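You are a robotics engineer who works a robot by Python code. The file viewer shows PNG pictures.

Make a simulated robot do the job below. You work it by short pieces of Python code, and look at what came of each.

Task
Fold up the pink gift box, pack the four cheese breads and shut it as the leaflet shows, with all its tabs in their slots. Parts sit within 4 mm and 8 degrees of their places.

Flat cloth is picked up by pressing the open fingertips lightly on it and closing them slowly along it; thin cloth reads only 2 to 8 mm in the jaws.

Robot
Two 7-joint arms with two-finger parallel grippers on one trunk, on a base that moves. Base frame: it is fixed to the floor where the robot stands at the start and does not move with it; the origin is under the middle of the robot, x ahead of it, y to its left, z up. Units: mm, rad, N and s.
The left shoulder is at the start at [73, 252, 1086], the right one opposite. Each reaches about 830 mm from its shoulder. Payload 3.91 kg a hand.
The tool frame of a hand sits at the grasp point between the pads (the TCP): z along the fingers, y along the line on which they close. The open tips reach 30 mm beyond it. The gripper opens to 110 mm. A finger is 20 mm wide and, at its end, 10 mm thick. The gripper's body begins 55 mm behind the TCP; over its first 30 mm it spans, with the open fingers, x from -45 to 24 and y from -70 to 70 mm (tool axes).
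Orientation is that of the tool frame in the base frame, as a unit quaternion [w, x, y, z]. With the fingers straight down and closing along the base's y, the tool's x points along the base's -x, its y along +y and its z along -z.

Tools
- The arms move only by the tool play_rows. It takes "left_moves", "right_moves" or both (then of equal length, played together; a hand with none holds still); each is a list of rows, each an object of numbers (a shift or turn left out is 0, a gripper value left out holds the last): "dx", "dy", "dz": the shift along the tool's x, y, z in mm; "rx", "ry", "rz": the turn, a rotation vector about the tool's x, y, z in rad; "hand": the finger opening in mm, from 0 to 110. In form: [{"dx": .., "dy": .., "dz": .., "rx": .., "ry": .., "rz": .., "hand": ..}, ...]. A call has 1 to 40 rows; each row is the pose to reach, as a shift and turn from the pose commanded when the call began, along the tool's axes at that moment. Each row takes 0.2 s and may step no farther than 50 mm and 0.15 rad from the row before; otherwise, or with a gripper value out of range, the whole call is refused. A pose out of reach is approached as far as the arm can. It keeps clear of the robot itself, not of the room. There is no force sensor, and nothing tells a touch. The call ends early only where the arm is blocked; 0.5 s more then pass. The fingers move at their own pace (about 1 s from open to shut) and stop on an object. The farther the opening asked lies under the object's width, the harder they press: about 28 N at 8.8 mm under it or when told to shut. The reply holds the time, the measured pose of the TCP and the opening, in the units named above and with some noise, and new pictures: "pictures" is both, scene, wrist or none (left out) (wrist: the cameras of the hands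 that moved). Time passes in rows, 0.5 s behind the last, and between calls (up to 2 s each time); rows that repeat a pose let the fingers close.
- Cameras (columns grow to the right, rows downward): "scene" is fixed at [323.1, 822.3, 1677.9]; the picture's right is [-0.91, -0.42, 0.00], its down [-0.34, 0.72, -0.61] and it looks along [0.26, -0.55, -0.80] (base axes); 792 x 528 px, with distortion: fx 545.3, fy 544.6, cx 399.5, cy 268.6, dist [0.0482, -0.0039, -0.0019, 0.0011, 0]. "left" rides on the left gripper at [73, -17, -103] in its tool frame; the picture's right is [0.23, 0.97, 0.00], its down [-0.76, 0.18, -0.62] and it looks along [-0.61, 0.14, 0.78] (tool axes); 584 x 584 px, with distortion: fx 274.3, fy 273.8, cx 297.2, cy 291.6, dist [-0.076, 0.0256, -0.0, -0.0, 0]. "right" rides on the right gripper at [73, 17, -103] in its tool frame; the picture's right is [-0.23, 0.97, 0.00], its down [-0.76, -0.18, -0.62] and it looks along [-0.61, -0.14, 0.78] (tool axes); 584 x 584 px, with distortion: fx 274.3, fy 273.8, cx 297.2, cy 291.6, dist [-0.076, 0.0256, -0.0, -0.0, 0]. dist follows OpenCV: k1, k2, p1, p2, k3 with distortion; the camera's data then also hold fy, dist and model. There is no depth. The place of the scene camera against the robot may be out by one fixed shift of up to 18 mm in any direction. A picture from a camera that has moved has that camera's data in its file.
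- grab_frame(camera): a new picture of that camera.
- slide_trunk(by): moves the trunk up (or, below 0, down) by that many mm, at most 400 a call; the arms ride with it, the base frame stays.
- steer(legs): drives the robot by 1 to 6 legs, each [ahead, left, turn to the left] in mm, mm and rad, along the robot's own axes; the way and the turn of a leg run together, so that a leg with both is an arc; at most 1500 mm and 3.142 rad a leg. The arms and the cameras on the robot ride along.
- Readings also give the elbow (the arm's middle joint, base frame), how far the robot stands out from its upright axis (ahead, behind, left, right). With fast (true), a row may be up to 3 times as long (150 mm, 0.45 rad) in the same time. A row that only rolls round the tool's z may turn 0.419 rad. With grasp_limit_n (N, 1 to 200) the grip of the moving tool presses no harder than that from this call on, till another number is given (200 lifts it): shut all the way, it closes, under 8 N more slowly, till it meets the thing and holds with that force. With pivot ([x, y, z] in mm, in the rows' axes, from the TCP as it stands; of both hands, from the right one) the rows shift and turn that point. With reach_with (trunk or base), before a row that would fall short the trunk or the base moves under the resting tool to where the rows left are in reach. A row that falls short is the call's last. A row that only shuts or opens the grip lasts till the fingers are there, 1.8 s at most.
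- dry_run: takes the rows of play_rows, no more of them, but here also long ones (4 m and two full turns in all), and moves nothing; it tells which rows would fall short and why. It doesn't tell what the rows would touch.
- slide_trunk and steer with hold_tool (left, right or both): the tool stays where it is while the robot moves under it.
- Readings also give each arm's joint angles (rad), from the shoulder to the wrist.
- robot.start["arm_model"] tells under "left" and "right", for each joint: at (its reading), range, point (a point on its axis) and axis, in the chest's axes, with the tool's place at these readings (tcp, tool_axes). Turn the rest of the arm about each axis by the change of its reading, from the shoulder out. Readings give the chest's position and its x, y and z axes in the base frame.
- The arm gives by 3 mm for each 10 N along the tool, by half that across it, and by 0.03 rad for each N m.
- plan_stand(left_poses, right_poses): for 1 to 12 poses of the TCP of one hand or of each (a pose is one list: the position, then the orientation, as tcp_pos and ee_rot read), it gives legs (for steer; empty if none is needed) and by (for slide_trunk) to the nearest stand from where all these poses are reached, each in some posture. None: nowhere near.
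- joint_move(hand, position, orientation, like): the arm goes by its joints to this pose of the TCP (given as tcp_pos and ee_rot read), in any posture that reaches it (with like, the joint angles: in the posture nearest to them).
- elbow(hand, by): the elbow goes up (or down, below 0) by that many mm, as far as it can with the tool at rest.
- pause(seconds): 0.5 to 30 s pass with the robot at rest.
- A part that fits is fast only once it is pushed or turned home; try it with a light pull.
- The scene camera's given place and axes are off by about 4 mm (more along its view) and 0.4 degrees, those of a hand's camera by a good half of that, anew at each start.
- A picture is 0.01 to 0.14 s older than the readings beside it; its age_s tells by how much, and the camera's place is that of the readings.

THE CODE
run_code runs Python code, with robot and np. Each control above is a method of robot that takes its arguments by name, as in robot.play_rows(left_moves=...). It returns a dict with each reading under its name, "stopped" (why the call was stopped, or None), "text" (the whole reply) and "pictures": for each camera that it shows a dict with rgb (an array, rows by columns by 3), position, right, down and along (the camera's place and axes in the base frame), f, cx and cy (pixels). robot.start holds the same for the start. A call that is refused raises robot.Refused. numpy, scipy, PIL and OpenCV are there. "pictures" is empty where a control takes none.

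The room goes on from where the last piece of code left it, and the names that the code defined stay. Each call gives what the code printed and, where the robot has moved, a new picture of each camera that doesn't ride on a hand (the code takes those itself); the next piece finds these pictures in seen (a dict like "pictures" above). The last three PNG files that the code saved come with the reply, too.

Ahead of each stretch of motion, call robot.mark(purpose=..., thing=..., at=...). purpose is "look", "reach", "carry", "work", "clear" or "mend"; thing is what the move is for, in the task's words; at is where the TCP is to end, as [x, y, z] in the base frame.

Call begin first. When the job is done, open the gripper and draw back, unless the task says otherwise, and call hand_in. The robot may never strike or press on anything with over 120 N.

Request:
begin()

```text
The code runs in /workdir/runs/start0.
t: 0.0
left_tcp_pos: [424.3, 383.6, 1064.0]
left_ee_rot: [0.0, 0.0, 1.0, -0.001]
left_opening: 109.9
left_joint angles: [0.237, 2.112, 0.508, 1.944, 2.105, -1.524, 0.579]
left_elbow: [151.1, 528.2, 1253.3]
right_tcp_pos: [358.0, -76.4, 1157.8]
right_ee_rot: [0.002, 0.001, 1.0, 0.0]
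right_opening: 110.0
right_joint angles: [2.545, 0.419, -1.213, 1.888, 2.15, -1.911, 1.649]
right_elbow: [354.7, -359.0, 1229.9]
trunk travel left (down, up): [-350.0, 164.0]
robot x, y, heading: [-2.5, -2.6, 0.001]
stands out: [475.0, 306.0, 610.0, 430.0]
chest position: [55.7, -0.8, 1097.1]
chest axes: [[0.8595, 0.0, -0.5112], [0.0, 1.0, 0.0], [0.5112, 0.0, 0.8595]]
at 0 s; pictures: scene
```

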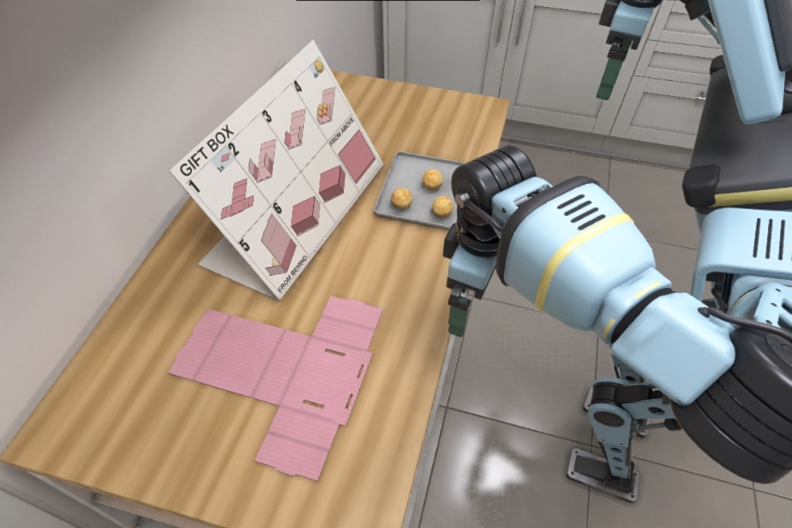

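```python
import numpy as np, cv2
from PIL import Image
print(robot.start.keys())
print(robot.start['text'])
P={}
for c in ['scene','left','right']:
    r=robot.grab_frame(camera=c)
    p=r['pictures'][c]
    P[c]=p
    print(c,{k:v for k,v in p.items() if k!='rgb'})
    Image.fromarray(p['rgb']).save(c+'0.png')
print(robot.start['arm_model'])
```

```text
dict_keys(['stopped', 'text', 't', 'left_tcp_pos', 'left_ee_rot', 'left_opening', 'left_joint angles', 'left_elbow', 'right_tcp_pos', 'right_ee_rot', 'right_opening', 'right_joint angles', 'right_elbow', 'trunk travel left (down, up)', 'robot x, y, heading', 'stands out', 'chest position', 'chest axes', 'pictures', 'arm_model'])
t: 0.0
left_tcp_pos: [424.3, 383.6, 1064.0]
left_ee_rot: [0.0, 0.0, 1.0, -0.001]
left_opening: 109.9
left_joint angles: [0.237, 2.112, 0.508, 1.944, 2.105, -1.524, 0.579]
left_elbow: [151.1, 528.2, 1253.3]
right_tcp_pos: [358.0, -76.4, 1157.8]
right_ee_rot: [0.002, 0.001, 1.0, 0.0]
right_opening: 110.0
right_joint angles: [2.545, 0.419, -1.213, 1.888, 2.15, -1.911, 1.649]
right_elbow: [354.7, -359.0, 1229.9]
trunk travel left (down, up): [-350.0, 164.0]
robot x, y, heading: [-2.5, -2.6, 0.001]
stands out: [475.0, 306.0, 610.0, 430.0]
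chest position: [55.7, -0.8, 1097.1]
chest axes: [[0.8595, 0.0, -0.5112], [0.0, 1.0, 0.0], [0.5112, 0.0, 0.8595]]
scene {'position': array([ 323.1,  822.3, 1677.9]), 'right': array([-0.9052, -0.4249,  0.    ]), 'down': array([-0.3382,  0.7205, -0.6054]), 'along': array([ 0.2572, -0.548 , -0.7959]), 'f': 545.3, 'cx': 399.5, 'cy': 268.6, 'fy': 544.6, 'dist': array([ 0.0482, -0.0039, -0.0019,  0.0011,  0.    ]), 'model': 'radial', 'age_s': 0.089}
left {'position': array([ 350.9,  365.8, 1167.7]), 'right': array([-2.283e-01,  9.736e-01,  3.000e-04]), 'down': array([0.7615, 0.1783, 0.6231]), 'along': array([ 0.6067,  0.1425, -0.7821]), 'f': 274.3, 'cx': 297.2, 'cy': 291.6, 'fy': 273.8, 'dist': array([-0.076 ,  0.0256, -0.    , -0.    ,  0.    ]), 'model': 'radial', 'age_s': 0.1}
right {'position': array([ 286. ,  -60.8, 1260.6]), 'right': array([2.303e-01, 9.731e-01, 1.000e-04]), 'down': array([ 0.7593, -0.1797,  0.6254]), 'along': array([ 0.6086, -0.144 , -0.7803]), 'f': 274.3, 'cx': 297.2, 'cy': 291.6, 'fy': 273.8, 'dist': array([-0.076 ,  0.0256, -0.    , -0.    ,  0.    ]), 'model': 'radial', 'age_s': 0.094}
{'left': {'at': [0.23789, 2.1115, 0.50789, 1.94412, 2.10557, -1.5228, 0.57875], 'range': [[-1.15192, 2.96706], [-0.40143, 2.56563], [-2.56563, 2.56563], [0.03491, 2.51327], [-2.86234, 2.86234], [-2.00713, 2.00713], [-3.00197, 3.00197]], 'point': [[20.0, 182.0, 0.0], [20.0, 252.0, 0.0], [7.9, 337.6, 49.9], [2.2, 529.8, 184.8], [80.1, 497.4, 243.5], [235.4, 383.4, 324.2], [263.5, 383.4, 277.0]], 'axis': [[0.0, -1.0, 0.0], [0.9718, 0.0, 0.2356], [0.1213, -0.8574, -0.5002], [0.6492, 0.4497, -0.6135], [-0.7434, 0.5457, -0.3866], [-0.4693, -0.8375, -0.2798], [-0.5116, -0.0003, 0.8592]], 'slides': [False, False, False, False, False, False, False], 'tcp': [332.6, 383.5, 161.0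], 'tool_axes': [[-0.8592, -0.0007, -0.5116], [-0.0007, 1.0, 0.0], [0.5116, 0.0003, -0.8592]]}, 'right': {'at': [2.54452, 0.4187, -1.21248, 1.88932, 2.15059, -1.91061, 1.64881], 'range': [[-1.15192, 2.96706], [-0.40143, 2.56563], [-2.56563, 2.56563], [0.03491, 2.51327], [-2.86234, 2.86234], [-2.00713, 2.00713], [-3.00197, 3.00197]], 'point': [[20.0, -182.0, 0.0], [20.0, -252.0, 0.0], [71.3, -292.6, 75.4], [188.7, -361.6, 266.8], [179.7, -272.8, 317.7], [131.0, -76.4, 369.8], [159.2, -76.4, 322.6]], 'axis': [[0.0, -1.0, 0.0], [0.827, 0.0, -0.5622], [0.5137, -0.4065, 0.7556], [-0.8546, -0.3203, 0.4087], [-0.2329, 0.9399, 0.2497], [0.8564, 0.0766, 0.5105], [0.512, 0.0004, -0.859]], 'slides': [False, False, False, False, False, False, False], 'tcp': [228.3, -76.4, 206.6], 'tool_axes': [[-0.859, 0.0014, -0.512], [0.0009, 1.0, 0.0011], [0.512, 0.0004, -0.859]]}}
at 0 s; pictures: scene0.png, left0.png, right0.png
```

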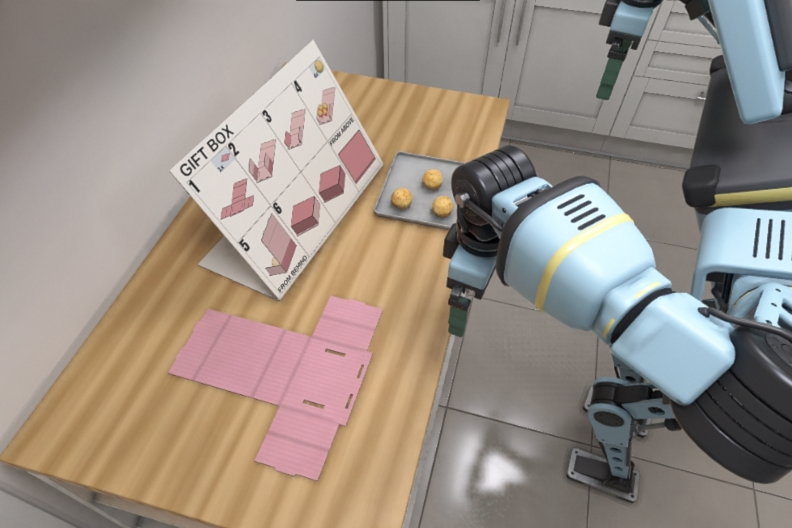

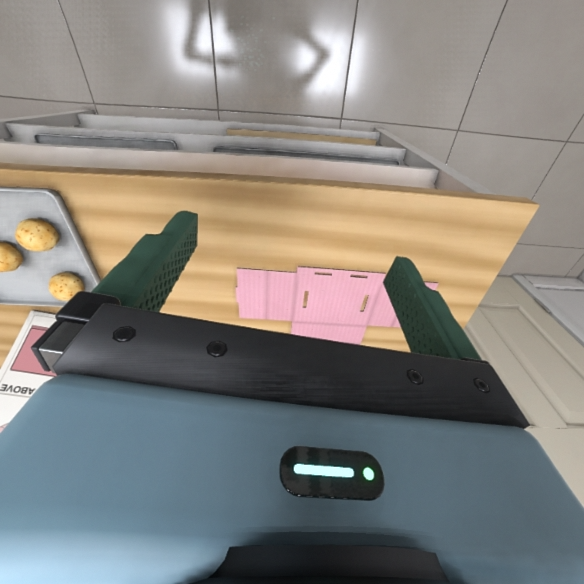

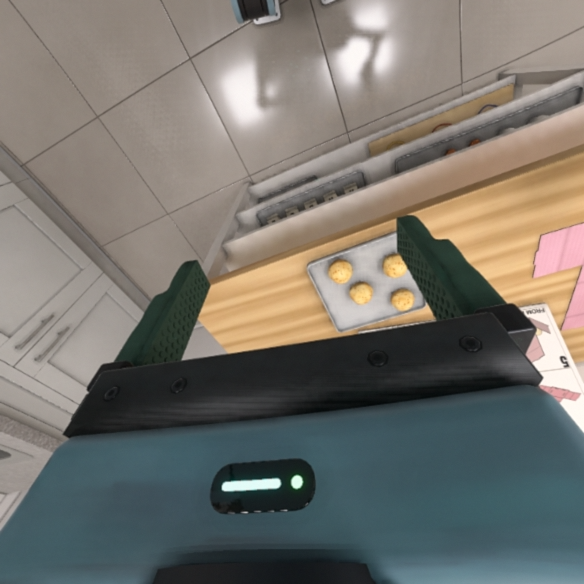

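```python
def avg(c,n=8):
    ims=[]
    for i in range(n):
        p=robot.grab_frame(camera=c)['pictures'][c]
        ims.append(p['rgb'].astype(np.float32))
    p=dict(p); p['rgb']=np.mean(ims,0).round().astype(np.uint8); p['f32']=np.mean(ims,0)
    return p
S=avg('scene',12)
def crop(p,x0,y0,x1,y1,s,name):
    im=p['rgb'] if isinstance(p,dict) else p
    c=cv2.resize(im[y0:y1,x0:x1],None,fx=s,fy=s,interpolation=cv2.INTER_CUBIC)
    Image.fromarray(c).save(name)
crop(S,160,30,400,310,4,'a.png')
crop(S,160,280,400,490,5,'b.png')
# rectify leaflet
src=np.float32([[169.5,168],[314,39.5],[384,164],[279,299]])
W,H=1400,1000
M=cv2.getPerspectiveTransform(src,np.float32([[0,0],[W,0],[W,H],[0,H]]))
Image.fromarray(cv2.warpPerspective(S['rgb'],M,(W,H),flags=cv2.INTER_CUBIC)).save('c.png')
```

```text
at 0 s; pictures: a.png, b.png, c.png
```

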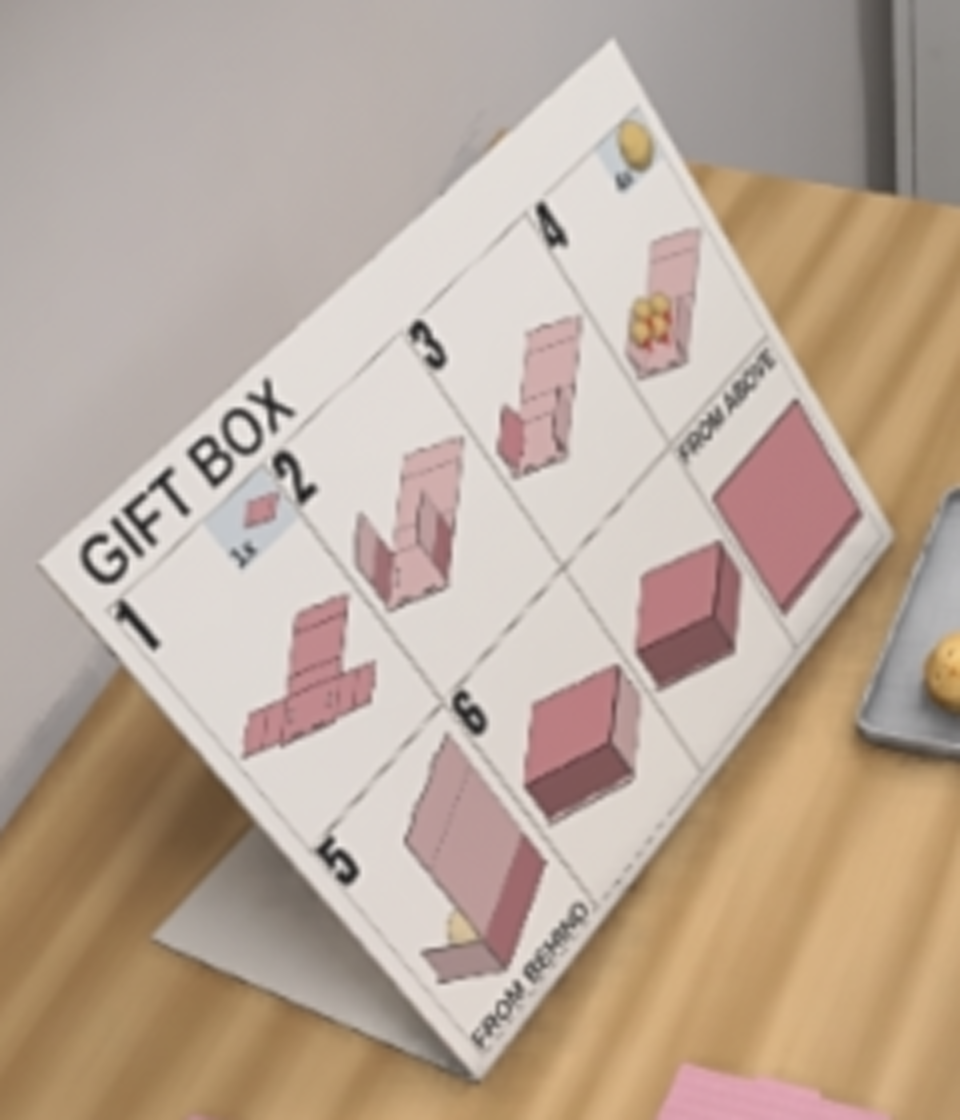

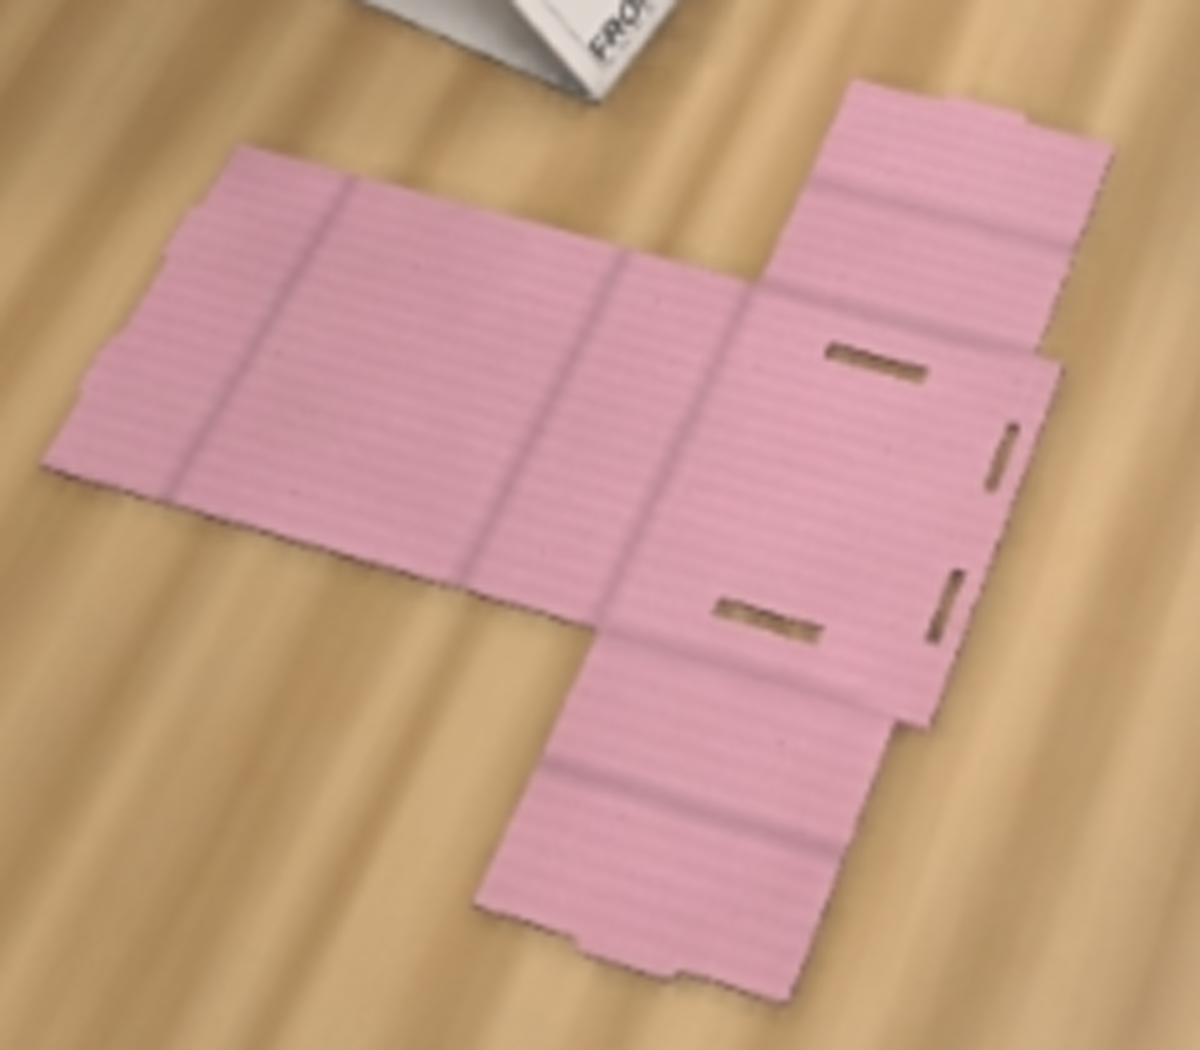

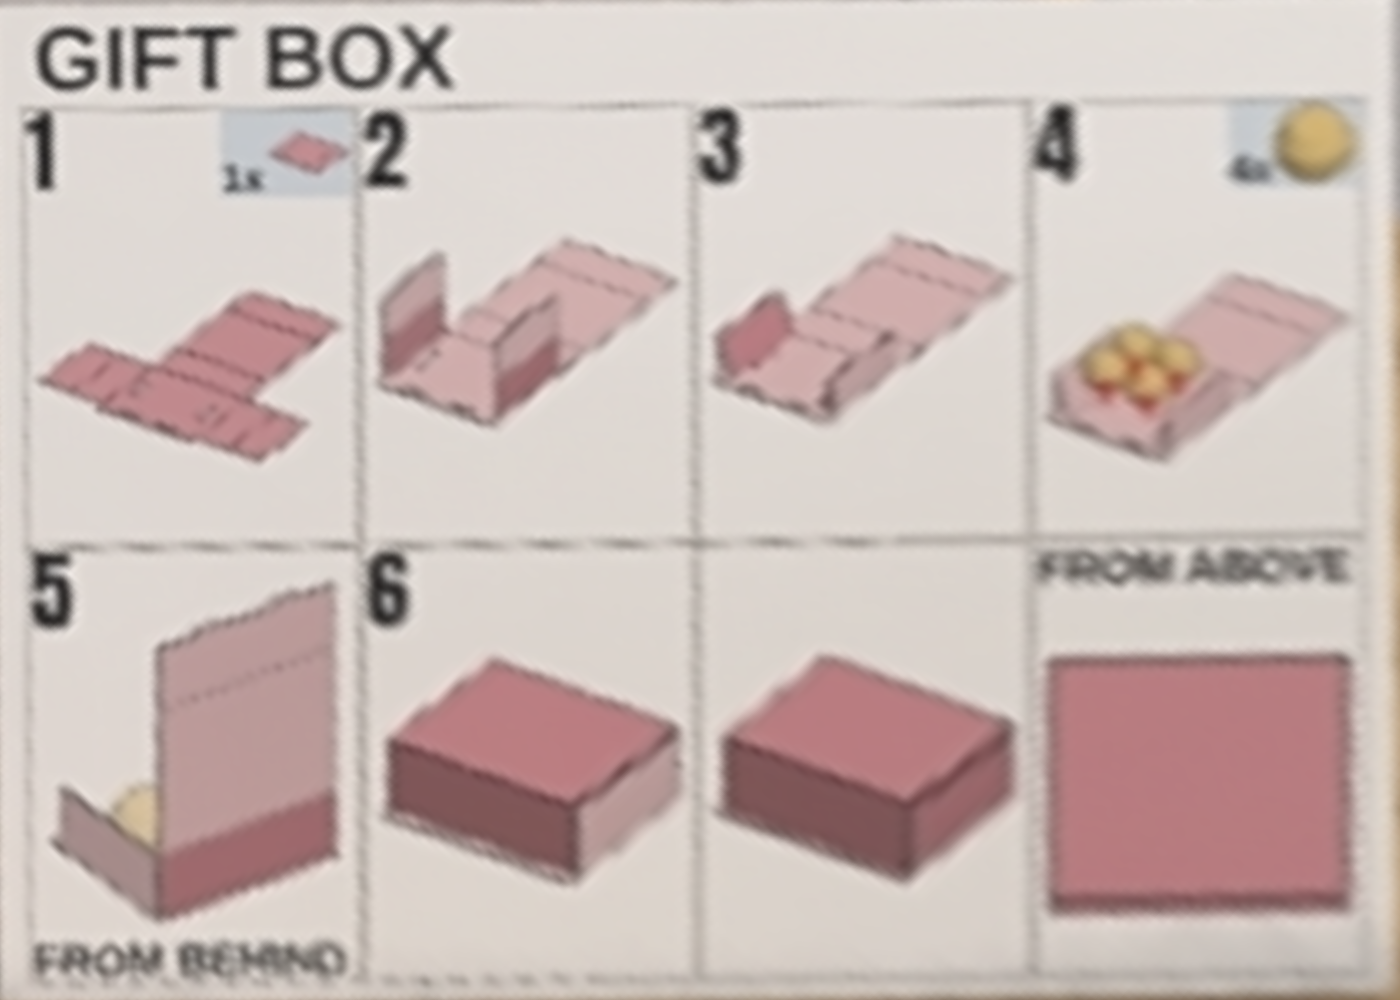

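```python
L0=avg('left',10); R0=avg('right',10)
crop(L0,220,240,460,360,6,'a.png')
crop(R0,290,200,584,360,5,'b.png')
def K(p): return np.array([[p['f'],0,p['cx']],[0,p['fy'],p['cy']],[0,0,1]])
def Rm(p): return np.array([p['right'],p['down'],p['along']])
def ray(p,uv):
    u=cv2.undistortPointsIter(np.array(uv,float).reshape(-1,1,2),K(p),np.array(p['dist'],float),None,None,(cv2.TERM_CRITERIA_COUNT|cv2.TERM_CRITERIA_EPS,50,1e-9)).reshape(-1,2)
    d=np.c_[u,np.ones(len(u))]@Rm(p)
    d/=np.linalg.norm(d,axis=1)[:,None]
    return d[0] if np.ndim(uv)==1 else d
def onz(p,uv,z):
    d=ray(p,uv); o=np.array(p['position'])
    t=(z-o[2])/d[...,2]
    return o+d*np.asarray(t)[...,None]
def proj(p,X):
    X=np.array(X,float); Xc=(X.reshape(-1,3)-p['position'])@Rm(p).T
    uv,_=cv2.projectPoints(Xc,np.zeros(3),np.zeros(3),K(p),np.array(p['dist'],float))
    uv=uv.reshape(-1,2)
    return uv[0] if X.ndim==1 else uv
def tri(obs):
    A=np.zeros((3,3));b=np.zeros(3)
    for p,uv in obs:
        d=ray(p,uv);Mx=np.eye(3)-np.outer(d,d);A+=Mx;b+=Mx@p['position']
    X=np.linalg.solve(A,b)
    return X,[np.round(proj(p,X)-uv,1) for p,uv in obs]
np.set_printoptions(precision=2,suppress=True,linewidth=160)
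```

```text
at 0 s; pictures: a.png, b.png
```

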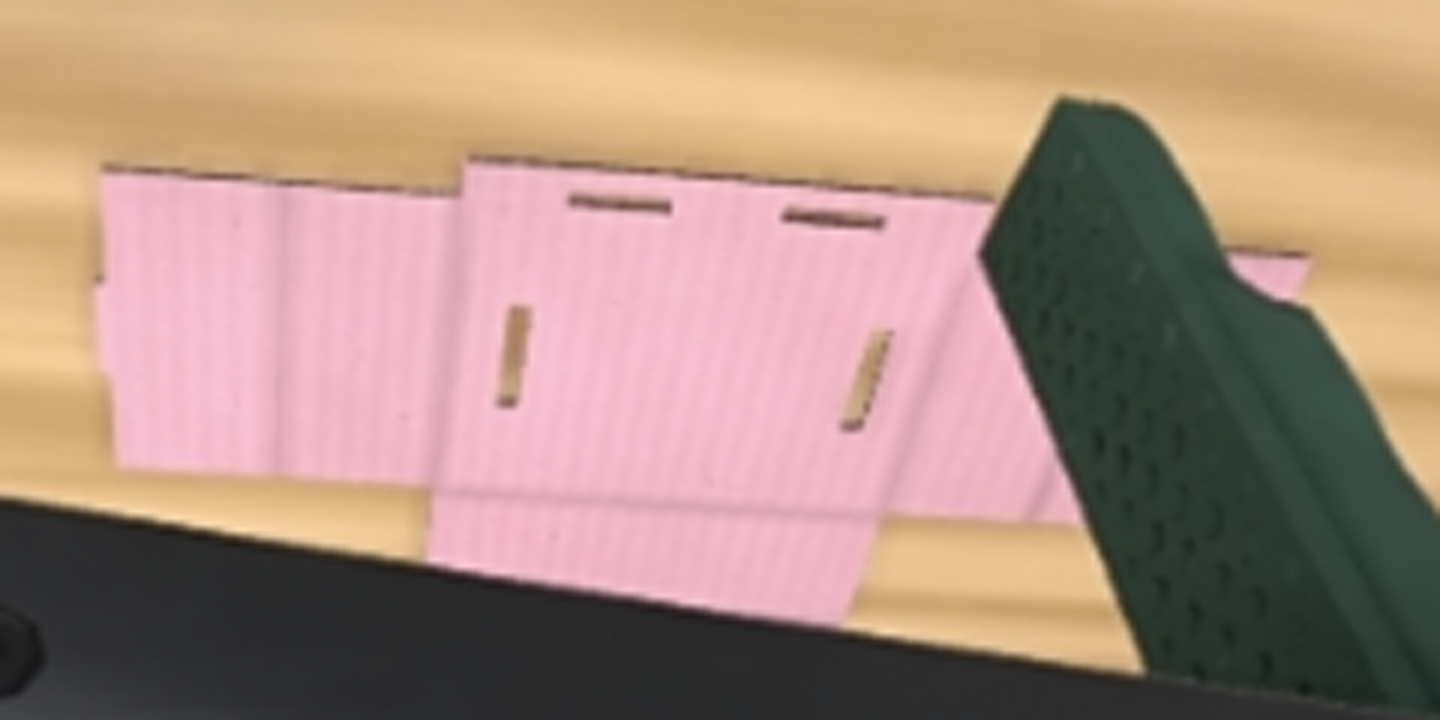

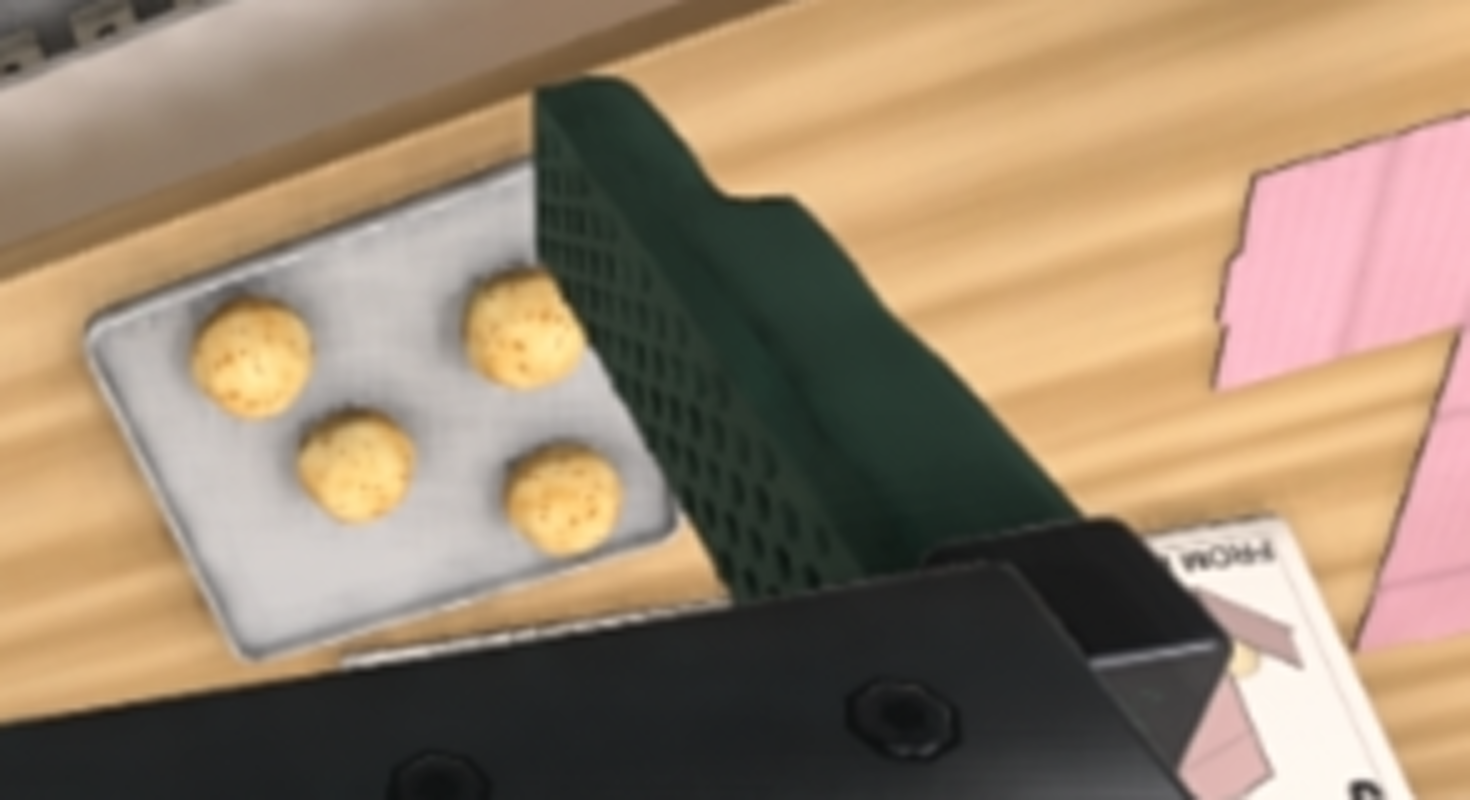

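```python
def c2(u,v,x0,y0,s): return np.array([(u+.5)/s-.5+x0,(v+.5)/s-.5+y0])
s_=lambda u,v:c2(u,v,160,280,5); l_=lambda u,v:c2(u,v,220,240,6); r_=lambda u,v:c2(u,v,290,200,5)
print('R flap near corner', tri([(S,s_(1115,148)),(L0,l_(103,168)),(R0,r_(1255,178))]))
print('  LR', tri([(L0,l_(103,168)),(R0,r_(1255,178))]))
print('R flap far corner', tri([(S,s_(853,78)),(L0,l_(117,466)),(R0,r_(1216,391))]))
print('  LR', tri([(L0,l_(117,466)),(R0,r_(1216,391))]))
print('base near R', tri([(S,s_(1064,366)),(L0,l_(467,159))]))
print('L flap near', tri([(S,s_(788,1001)),(L0,l_(1311,256))]))
print('slot R', tri([(S,s_(877,362)),(L0,l_(514,357))]))
print('slot L', tri([(S,s_(768,620)),(L0,l_(866,380))]))
print('slot FR', tri([(S,s_(1002,457)),(L0,l_(620,204))]))
print('slot FL', tri([(S,s_(946,606)),(L0,l_(834,218))]))
print('bread', tri([(S,np.array([401,198.])),(L0,np.array([66,287.])),(R0,r_(564,500))]))
print('bread', tri([(S,np.array([443,206.])),(L0,np.array([37,234.])),(R0,r_(526,329))]))
print('bread', tri([(S,np.array([432,178.5])),(R0,r_(357,466))]))
```

```text
R flap near corner (array([596.85, 327.49, 817.6 ]), [array([-3.1, -2.5]), array([-0.7, -0.6]), array([ 1.5, -3.9])])
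  LR (array([603.21, 328.21, 814.89]), [array([-0.4,  1.9]), array([-0.2, -1.5])])
R flap far corner (array([700.23, 341.7 , 818.67]), [array([-2.4, -2.4]), array([-0.5, -0.6]), array([ 1.1, -2.8])])
  LR (array([707.07, 342.53, 816.11]), [array([-0.2,  1.2]), array([-0.3, -1. ])])
base near R (array([567.38, 419.55, 821.37]), [array([-1.1, -2. ]), array([ 1.7, -2.1])])
L flap near (array([547.26, 648.16, 816.76]), [array([-2. , -2.2]), array([ 1.7, -2.3])])
slot R (array([627.16, 446.64, 822.32]), [array([-0.9, -1.8]), array([ 1.4, -1.6])])
slot L (array([614.34, 545.23, 819.59]), [array([-1.3, -2.1]), array([ 1.6, -2. ])])
slot FR (array([570.96, 460.45, 822.06]), [array([-1.3, -2.1]), array([ 1.7, -2.2])])
slot FL (array([563.45, 516.04, 819.99]), [array([-1.6, -2.2]), array([ 1.8, -2.4])])
bread (array([678.62,  66.96, 838.7 ]), [array([-1.9, -2.1]), array([-0.8, -0.9]), array([ 0.7, -2.4])])
bread (array([588.44,  52.38, 839.01]), [array([-2.5, -1.8]), array([-2. , -0.5]), array([ 0.6, -3.5])])
bread (array([639.65, -14.97, 840.46]), [array([-1.1, -1.9]), array([ 0.4, -2.5])])
at 0 s; pictures: none, as the robot has not moved
```

```python
def ortho(p,z,x0,x1,y0,y1,s,name=None,grid=50):
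    # picture: up = +x, left = +y
    xs=x1-(np.arange(int((x1-x0)*s))+.5)/s; ys=y1-(np.arange(int((y1-y0)*s))+.5)/s
    X,Y=np.meshgrid(xs,ys,indexing='ij')
    uv=proj(p,np.c_[X.ravel(),Y.ravel(),np.full(X.size,z)]).reshape(X.shape+(2,)).astype(np.float32)
    im=cv2.remap(p['rgb'],uv[...,0],uv[...,1],cv2.INTER_CUBIC)
    if grid:
        for x in range(int(np.ceil(x0/grid))*grid,int(x1)+1,grid):
            v=int((x1-x)*s); cv2.line(im,(0,v),(im.shape[1],v),(0,0,255),1); cv2.putText(im,str(x),(2,v-3),0,.5,(0,0,0),1)
        for y in range(int(np.ceil(y0/grid))*grid,int(y1)+1,grid):
            u=int((y1-y)*s); cv2.line(im,(u,0),(u,im.shape[0]),(0,0,255),1); cv2.putText(im,str(y),(u+2,12),0,.5,(0,0,0),1)
    if name: Image.fromarray(im).save(name)
    return im
ortho(S,818,380,1150,-300,850,1.2,'a.png',100)
pts={'lid end R':(240,143),'lid end L':(40,465),'front crease R':(355,176),'front crease L':(168,500),'lid crease R':(625,252),'lid crease L':(462,590),'back R':(757,285),'back L':(597,628),
'Rflap far':(853,78),'Rflap near':(1115,148),'Rmid far':(812,183),'Rmid near':(1075,246),'Rroot near':(1037,350),'base near R':(1064,366),'base near L':(930,730),'Lroot near':(893,720),'Lmid near':(838,856),'Lmid far':(540,765),'Lflap near':(788,1001),'Lflap far':(474,905),
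'Ltab a':(577,948),'Ltab b':(670,980),'slotR a':(830,350),'slotR b':(925,375),'slotL a':(717,606),'slotL b':(820,635),'FR a':(1015,424),'FR b':(991,490),'FL a':(959,570),'FL b':(933,642),'t1':(190,210),'t2':(162,257),'t3':(103,345),'t4':(77,388)}
W={k:onz(S,s_(*v),818) for k,v in pts.items()}
o=(W['back R']+W['back L'])/2
ex=(W['lid end R']+W['lid end L'])/2-(W['base near R']+W['base near L'])/2; ex/=np.linalg.norm(ex); ey=np.array([-ex[1],ex[0],0])
print(o,np.degrees(np.arctan2(ex[1],ex[0])))
for k,v in W.items(): print(k,v[:2],np.round([(v-o)@ex,(v-o)@ey],1))
```

```text
[670.43 505.81 818.  ] 8.183291393044854
lid end R [885.96 467.15] [207.8 -68.9]
lid end L [865.93 603.26] [207.4  68.6]
front crease R [838.67 461.12] [160.2 -68.2]
front crease L [818.16 595.56] [159.   67.8]
lid crease R [730.66 446.68] [ 51.2 -67.1]
lid crease L [708.93 580.96] [48.8 68.9]
back R [680.08 438.27] [ -0.1 -68.2]
back L [660.78 573.36] [ 0.1 68.2]
Rflap far [693.62 344.35] [  -0.  -163.1]
Rflap near [588.97 330.41] [-105.6 -162. ]
Rmid far [683.99 392.08] [  -2.8 -114.5]
Rmid near [583.37 374.88] [-104.8 -117.2]
Rroot near [576.29 418.97] [-105.5  -72.6]
base near R [564.7 420.6] [-116.8  -69.3]
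base near L [544.05 557.33] [-117.8   69. ]
Lroot near [556.53 559.48] [-105.1   69.3]
Lmid near [550.72 605.33] [-104.3  115.5]
Lmid far [651.9  620.22] [ -2.  115.9]
Lflap near [542.53 649.96] [-106.1  160.9]
Lflap far [645.58 666.01] [ -1.8 162.1]
Ltab a [609.4  663.64] [-37.9 164.9]
Ltab b [578.38 659.78] [-69.2 165.5]
slotR a [642.94 450.19] [-35.1 -51.1]
slotR b [607.57 444.64] [-70.9 -51.6]
slotL a [628.82 549.98] [-34.9  49.6]
slotL b [592.6  544.31] [-71.6  49.2]
FR a [569.89 448.19] [-107.7  -42.7]
FR b [565.74 473.97] [-108.2  -16.6]
FL a [561.78 504.53] [-107.7   14.2]
FL b [557.51 530.61] [-108.2   40.6]
t1 [884.3  498.73] [210.7 -37.5]
t2 [880.86 519.13] [210.2 -16.8]
t3 [876.71 556.94] [211.5  21.2]
t4 [873.85 574.37] [211.1  38.9]
at 0 s; pictures: a.png
```

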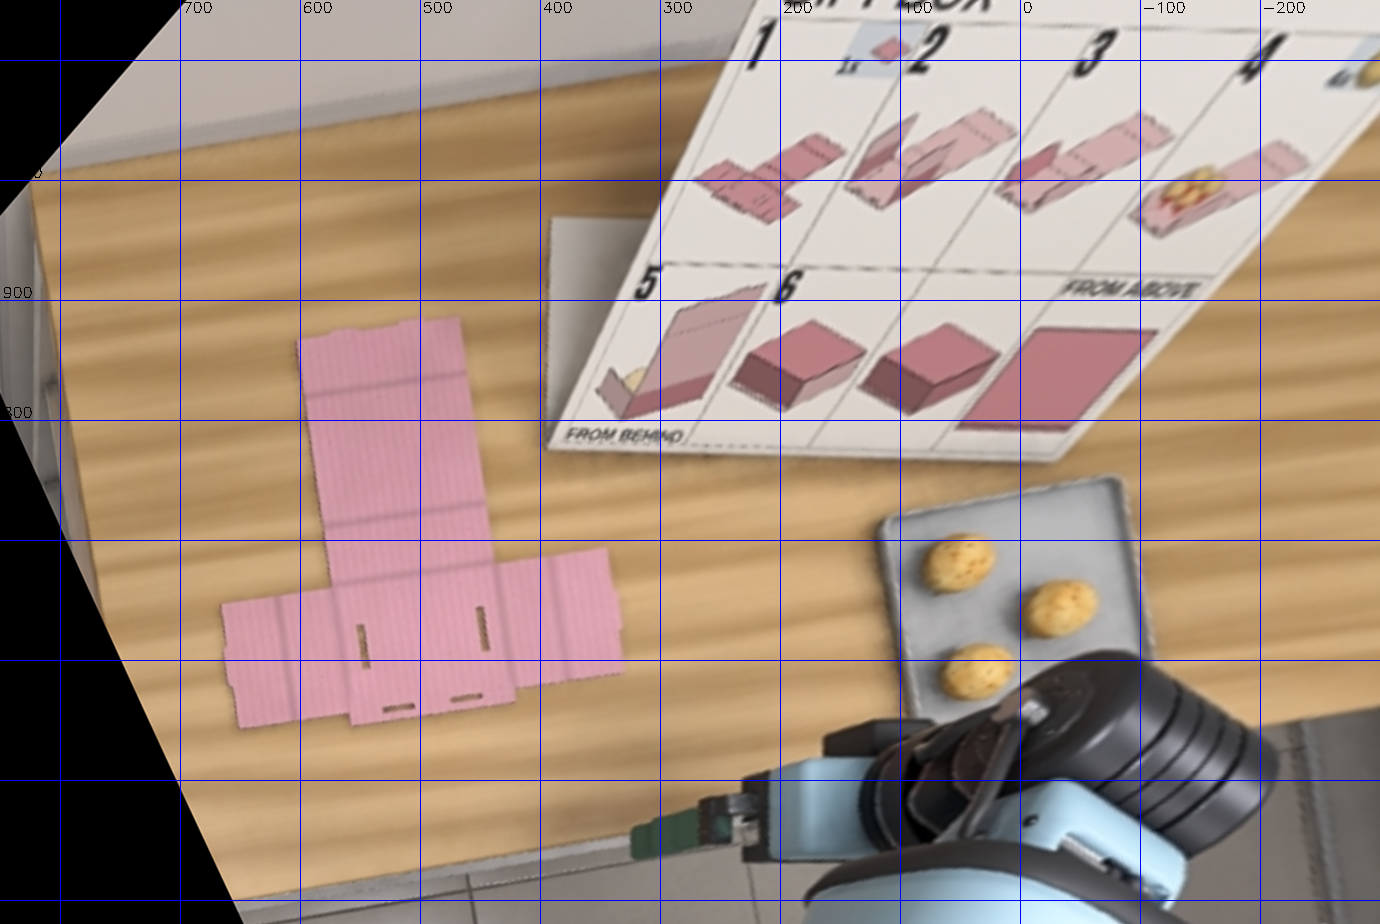

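```python
from scipy.spatial.transform import Rotation as Ro
def q2R(q): return Ro.from_quat([q[1],q[2],q[3],q[0]]).as_matrix()
def R2q(R):
    q=Ro.from_matrix(R).as_quat(); return [float(q[3]),float(q[0]),float(q[1]),float(q[2])]
st=robot.start
im=cv2.resize(S['rgb'][130:350,420:620],None,fx=5,fy=5,interpolation=cv2.INTER_CUBIC)
def toimg(uv,x0,y0,s): return tuple(int(round(t)) for t in ((uv[0]-x0+.5)*s-.5,(uv[1]-y0+.5)*s-.5))
Rl=q2R(st['left_ee_rot']); pl=np.array(st['left_tcp_pos'])
for pt in [(0,55,30),(0,65,30),(0,-55,30),(-45,70,-55),(24,70,-55),(24,70,-85),(-45,70,-85),(73,-17,-103),(0,0,-190),(0,0,-135)]:
    cv2.circle(im,toimg(proj(S,pl+Rl@np.array(pt)),420,130,5),4,(255,0,0),-1)
Image.fromarray(im).save('a.png')
crop(S,560,0,792,130,5,'b.png')
crop(R0,0,200,584,584,2,'c.png')
```

```text
at 0 s; pictures: a.png, b.png, c.png
```

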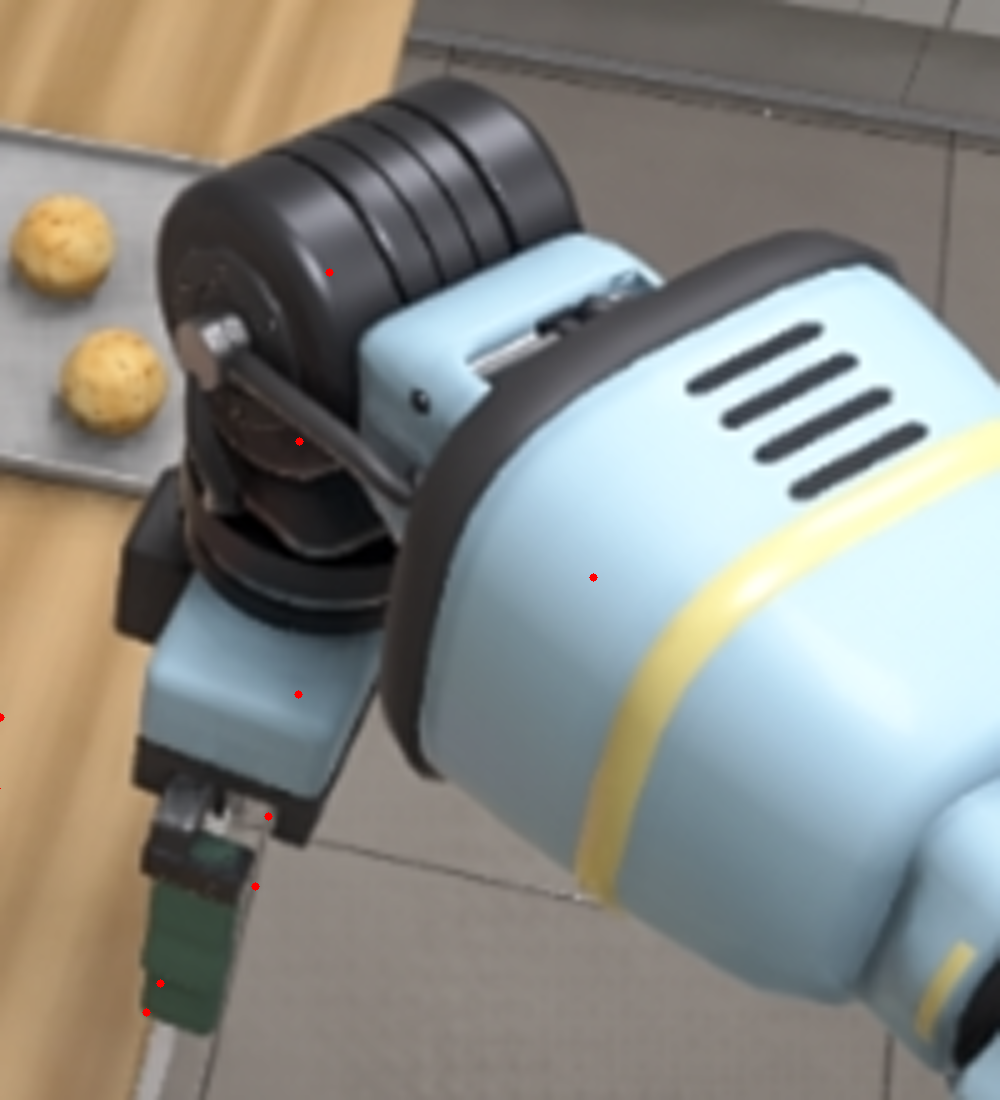

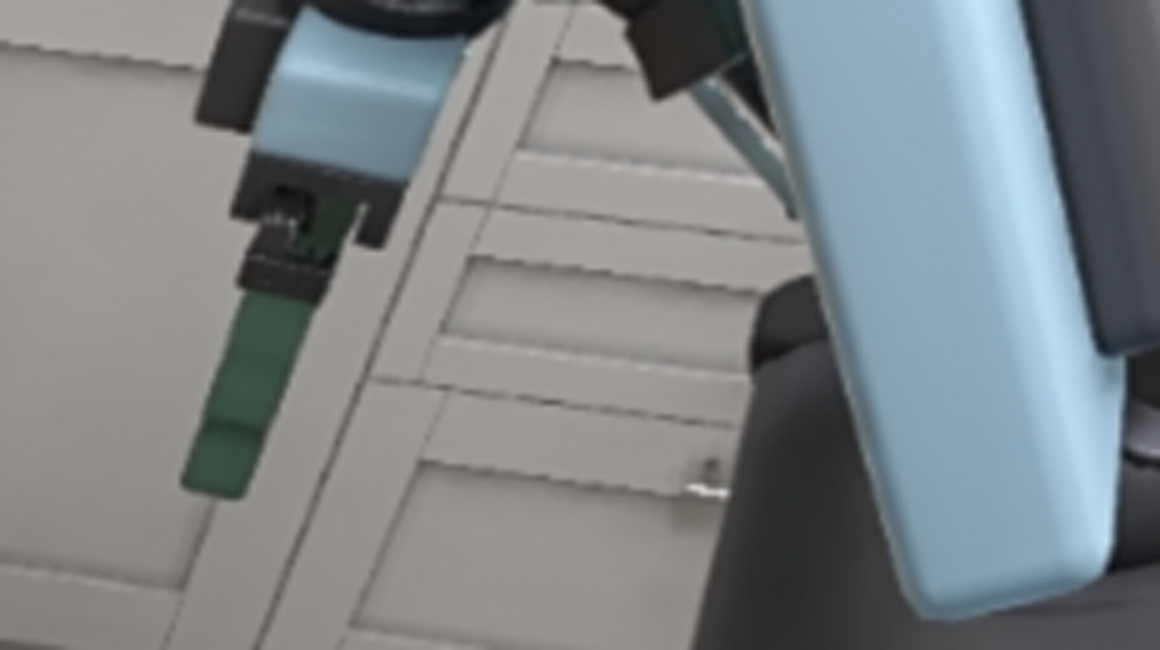

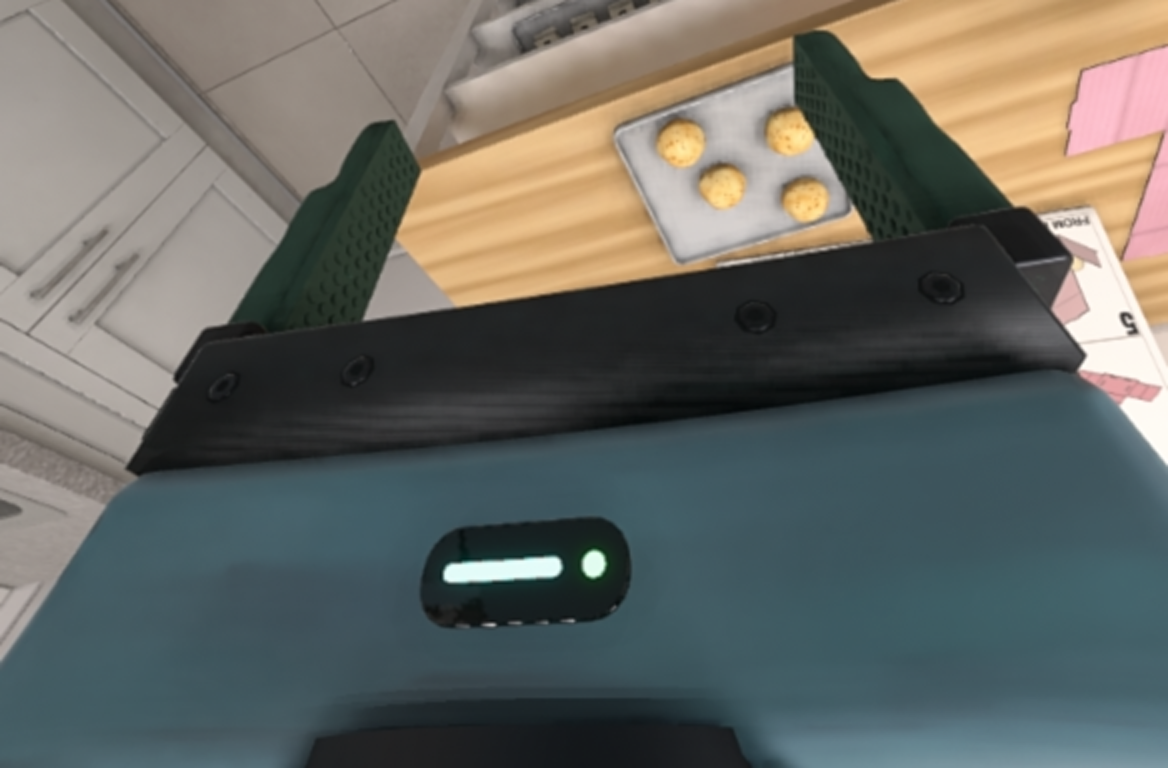

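```python
def drawpts(p,pts3,box,s,name=None,lines=None,col=(255,0,0)):
    x0,y0,x1,y1=box
    im=cv2.resize(p['rgb'][y0:y1,x0:x1],None,fx=s,fy=s,interpolation=cv2.INTER_CUBIC)
    for X in pts3:
        cv2.circle(im,toimg(proj(p,X),x0,y0,s),2,col,-1)
    if lines is not None:
        for a,b in lines:
            t=np.linspace(0,1,12)[:,None]; X=np.array(a)*(1-t)+np.array(b)*t
            if np.any((X-p['position'])@p['along']<10): continue
            uv=proj(p,X)
            cv2.polylines(im,[np.array([toimg(k,x0,y0,s) for k in uv],np.int32)],False,col,1,cv2.LINE_AA)
    if name: Image.fromarray(im).save(name)
    return im
def fingerlines(pos,R,op):
    Ls=[]
    for sg in (1,-1):
        y=sg*op/2
        c=[(10,y,-20),(10,y,30),(-10,y,30),(-10,y,-20)]
        for a,b in zip(c[:-1],c[1:]): Ls.append((pos+R@np.array(a),pos+R@np.array(b)))
        Ls.append((pos+R@np.array((10,y,30)),pos+R@np.array((10,y+sg*10,30))))
    return Ls
drawpts(L0,[],(100,190,480,380),4,'a.png',fingerlines(pl,Rl,110))
Rr=q2R(st['right_ee_rot']); pr=np.array(st['right_tcp_pos'])
drawpts(R0,[],(110,190,490,380),4,'b.png',fingerlines(pr,Rr,110))
AM=st['arm_model']
def fk(h,q):
    m=AM[h]; R=np.eye(3); t=np.zeros(3); pts=[];axs=[]
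    for i in range(7):
        a=np.array(m['axis'][i]); a/=np.linalg.norm(a); p=np.array(m['point'][i])
        pts.append(R@p+t); axs.append(R@a)
        Ri=Ro.from_rotvec(a*(q[i]-m['at'][i])).as_matrix()
        t=R@(p-Ri@p)+t; R=R@Ri
    return R@np.array(m['tcp'])+t, R@np.array(m['tool_axes']).T, np.array(pts), np.array(axs)
Cp=np.array(st['chest position']); Cr=np.array(st['chest axes']).T
for h in ('left','right'):
    p,R,pts,axs=fk(h,st[h+'_joint angles']); print(Cp+Cr@p, st[h+'_tcp_pos']); print(Cp+pts@Cr.T)
```

```text
[ 423.78  382.88 1065.26] [424.3, 383.6, 1064.0]
[[  72.89  181.2  1086.88]
 [  72.89  251.2  1086.88]
 [  88.06  336.77 1135.98]
 [ 152.25  528.91 1254.88]
 [ 249.22  496.49 1265.42]
 [ 423.93  382.48 1255.21]
 [ 423.88  382.57 1200.28]]
[ 357.98  -77.33 1158.19] [358.0, -76.4, 1157.8]
[[  72.89 -182.8  1086.88]
 [  72.89 -252.8  1086.88]
 [ 155.5  -293.43 1125.49]
 [ 354.19 -362.49 1230.06]
 [ 372.61 -273.74 1278.44]
 [ 357.7   -77.34 1348.2 ]
 [ 357.83  -77.34 1293.21]]
at 0 s; pictures: a.png, b.png
```

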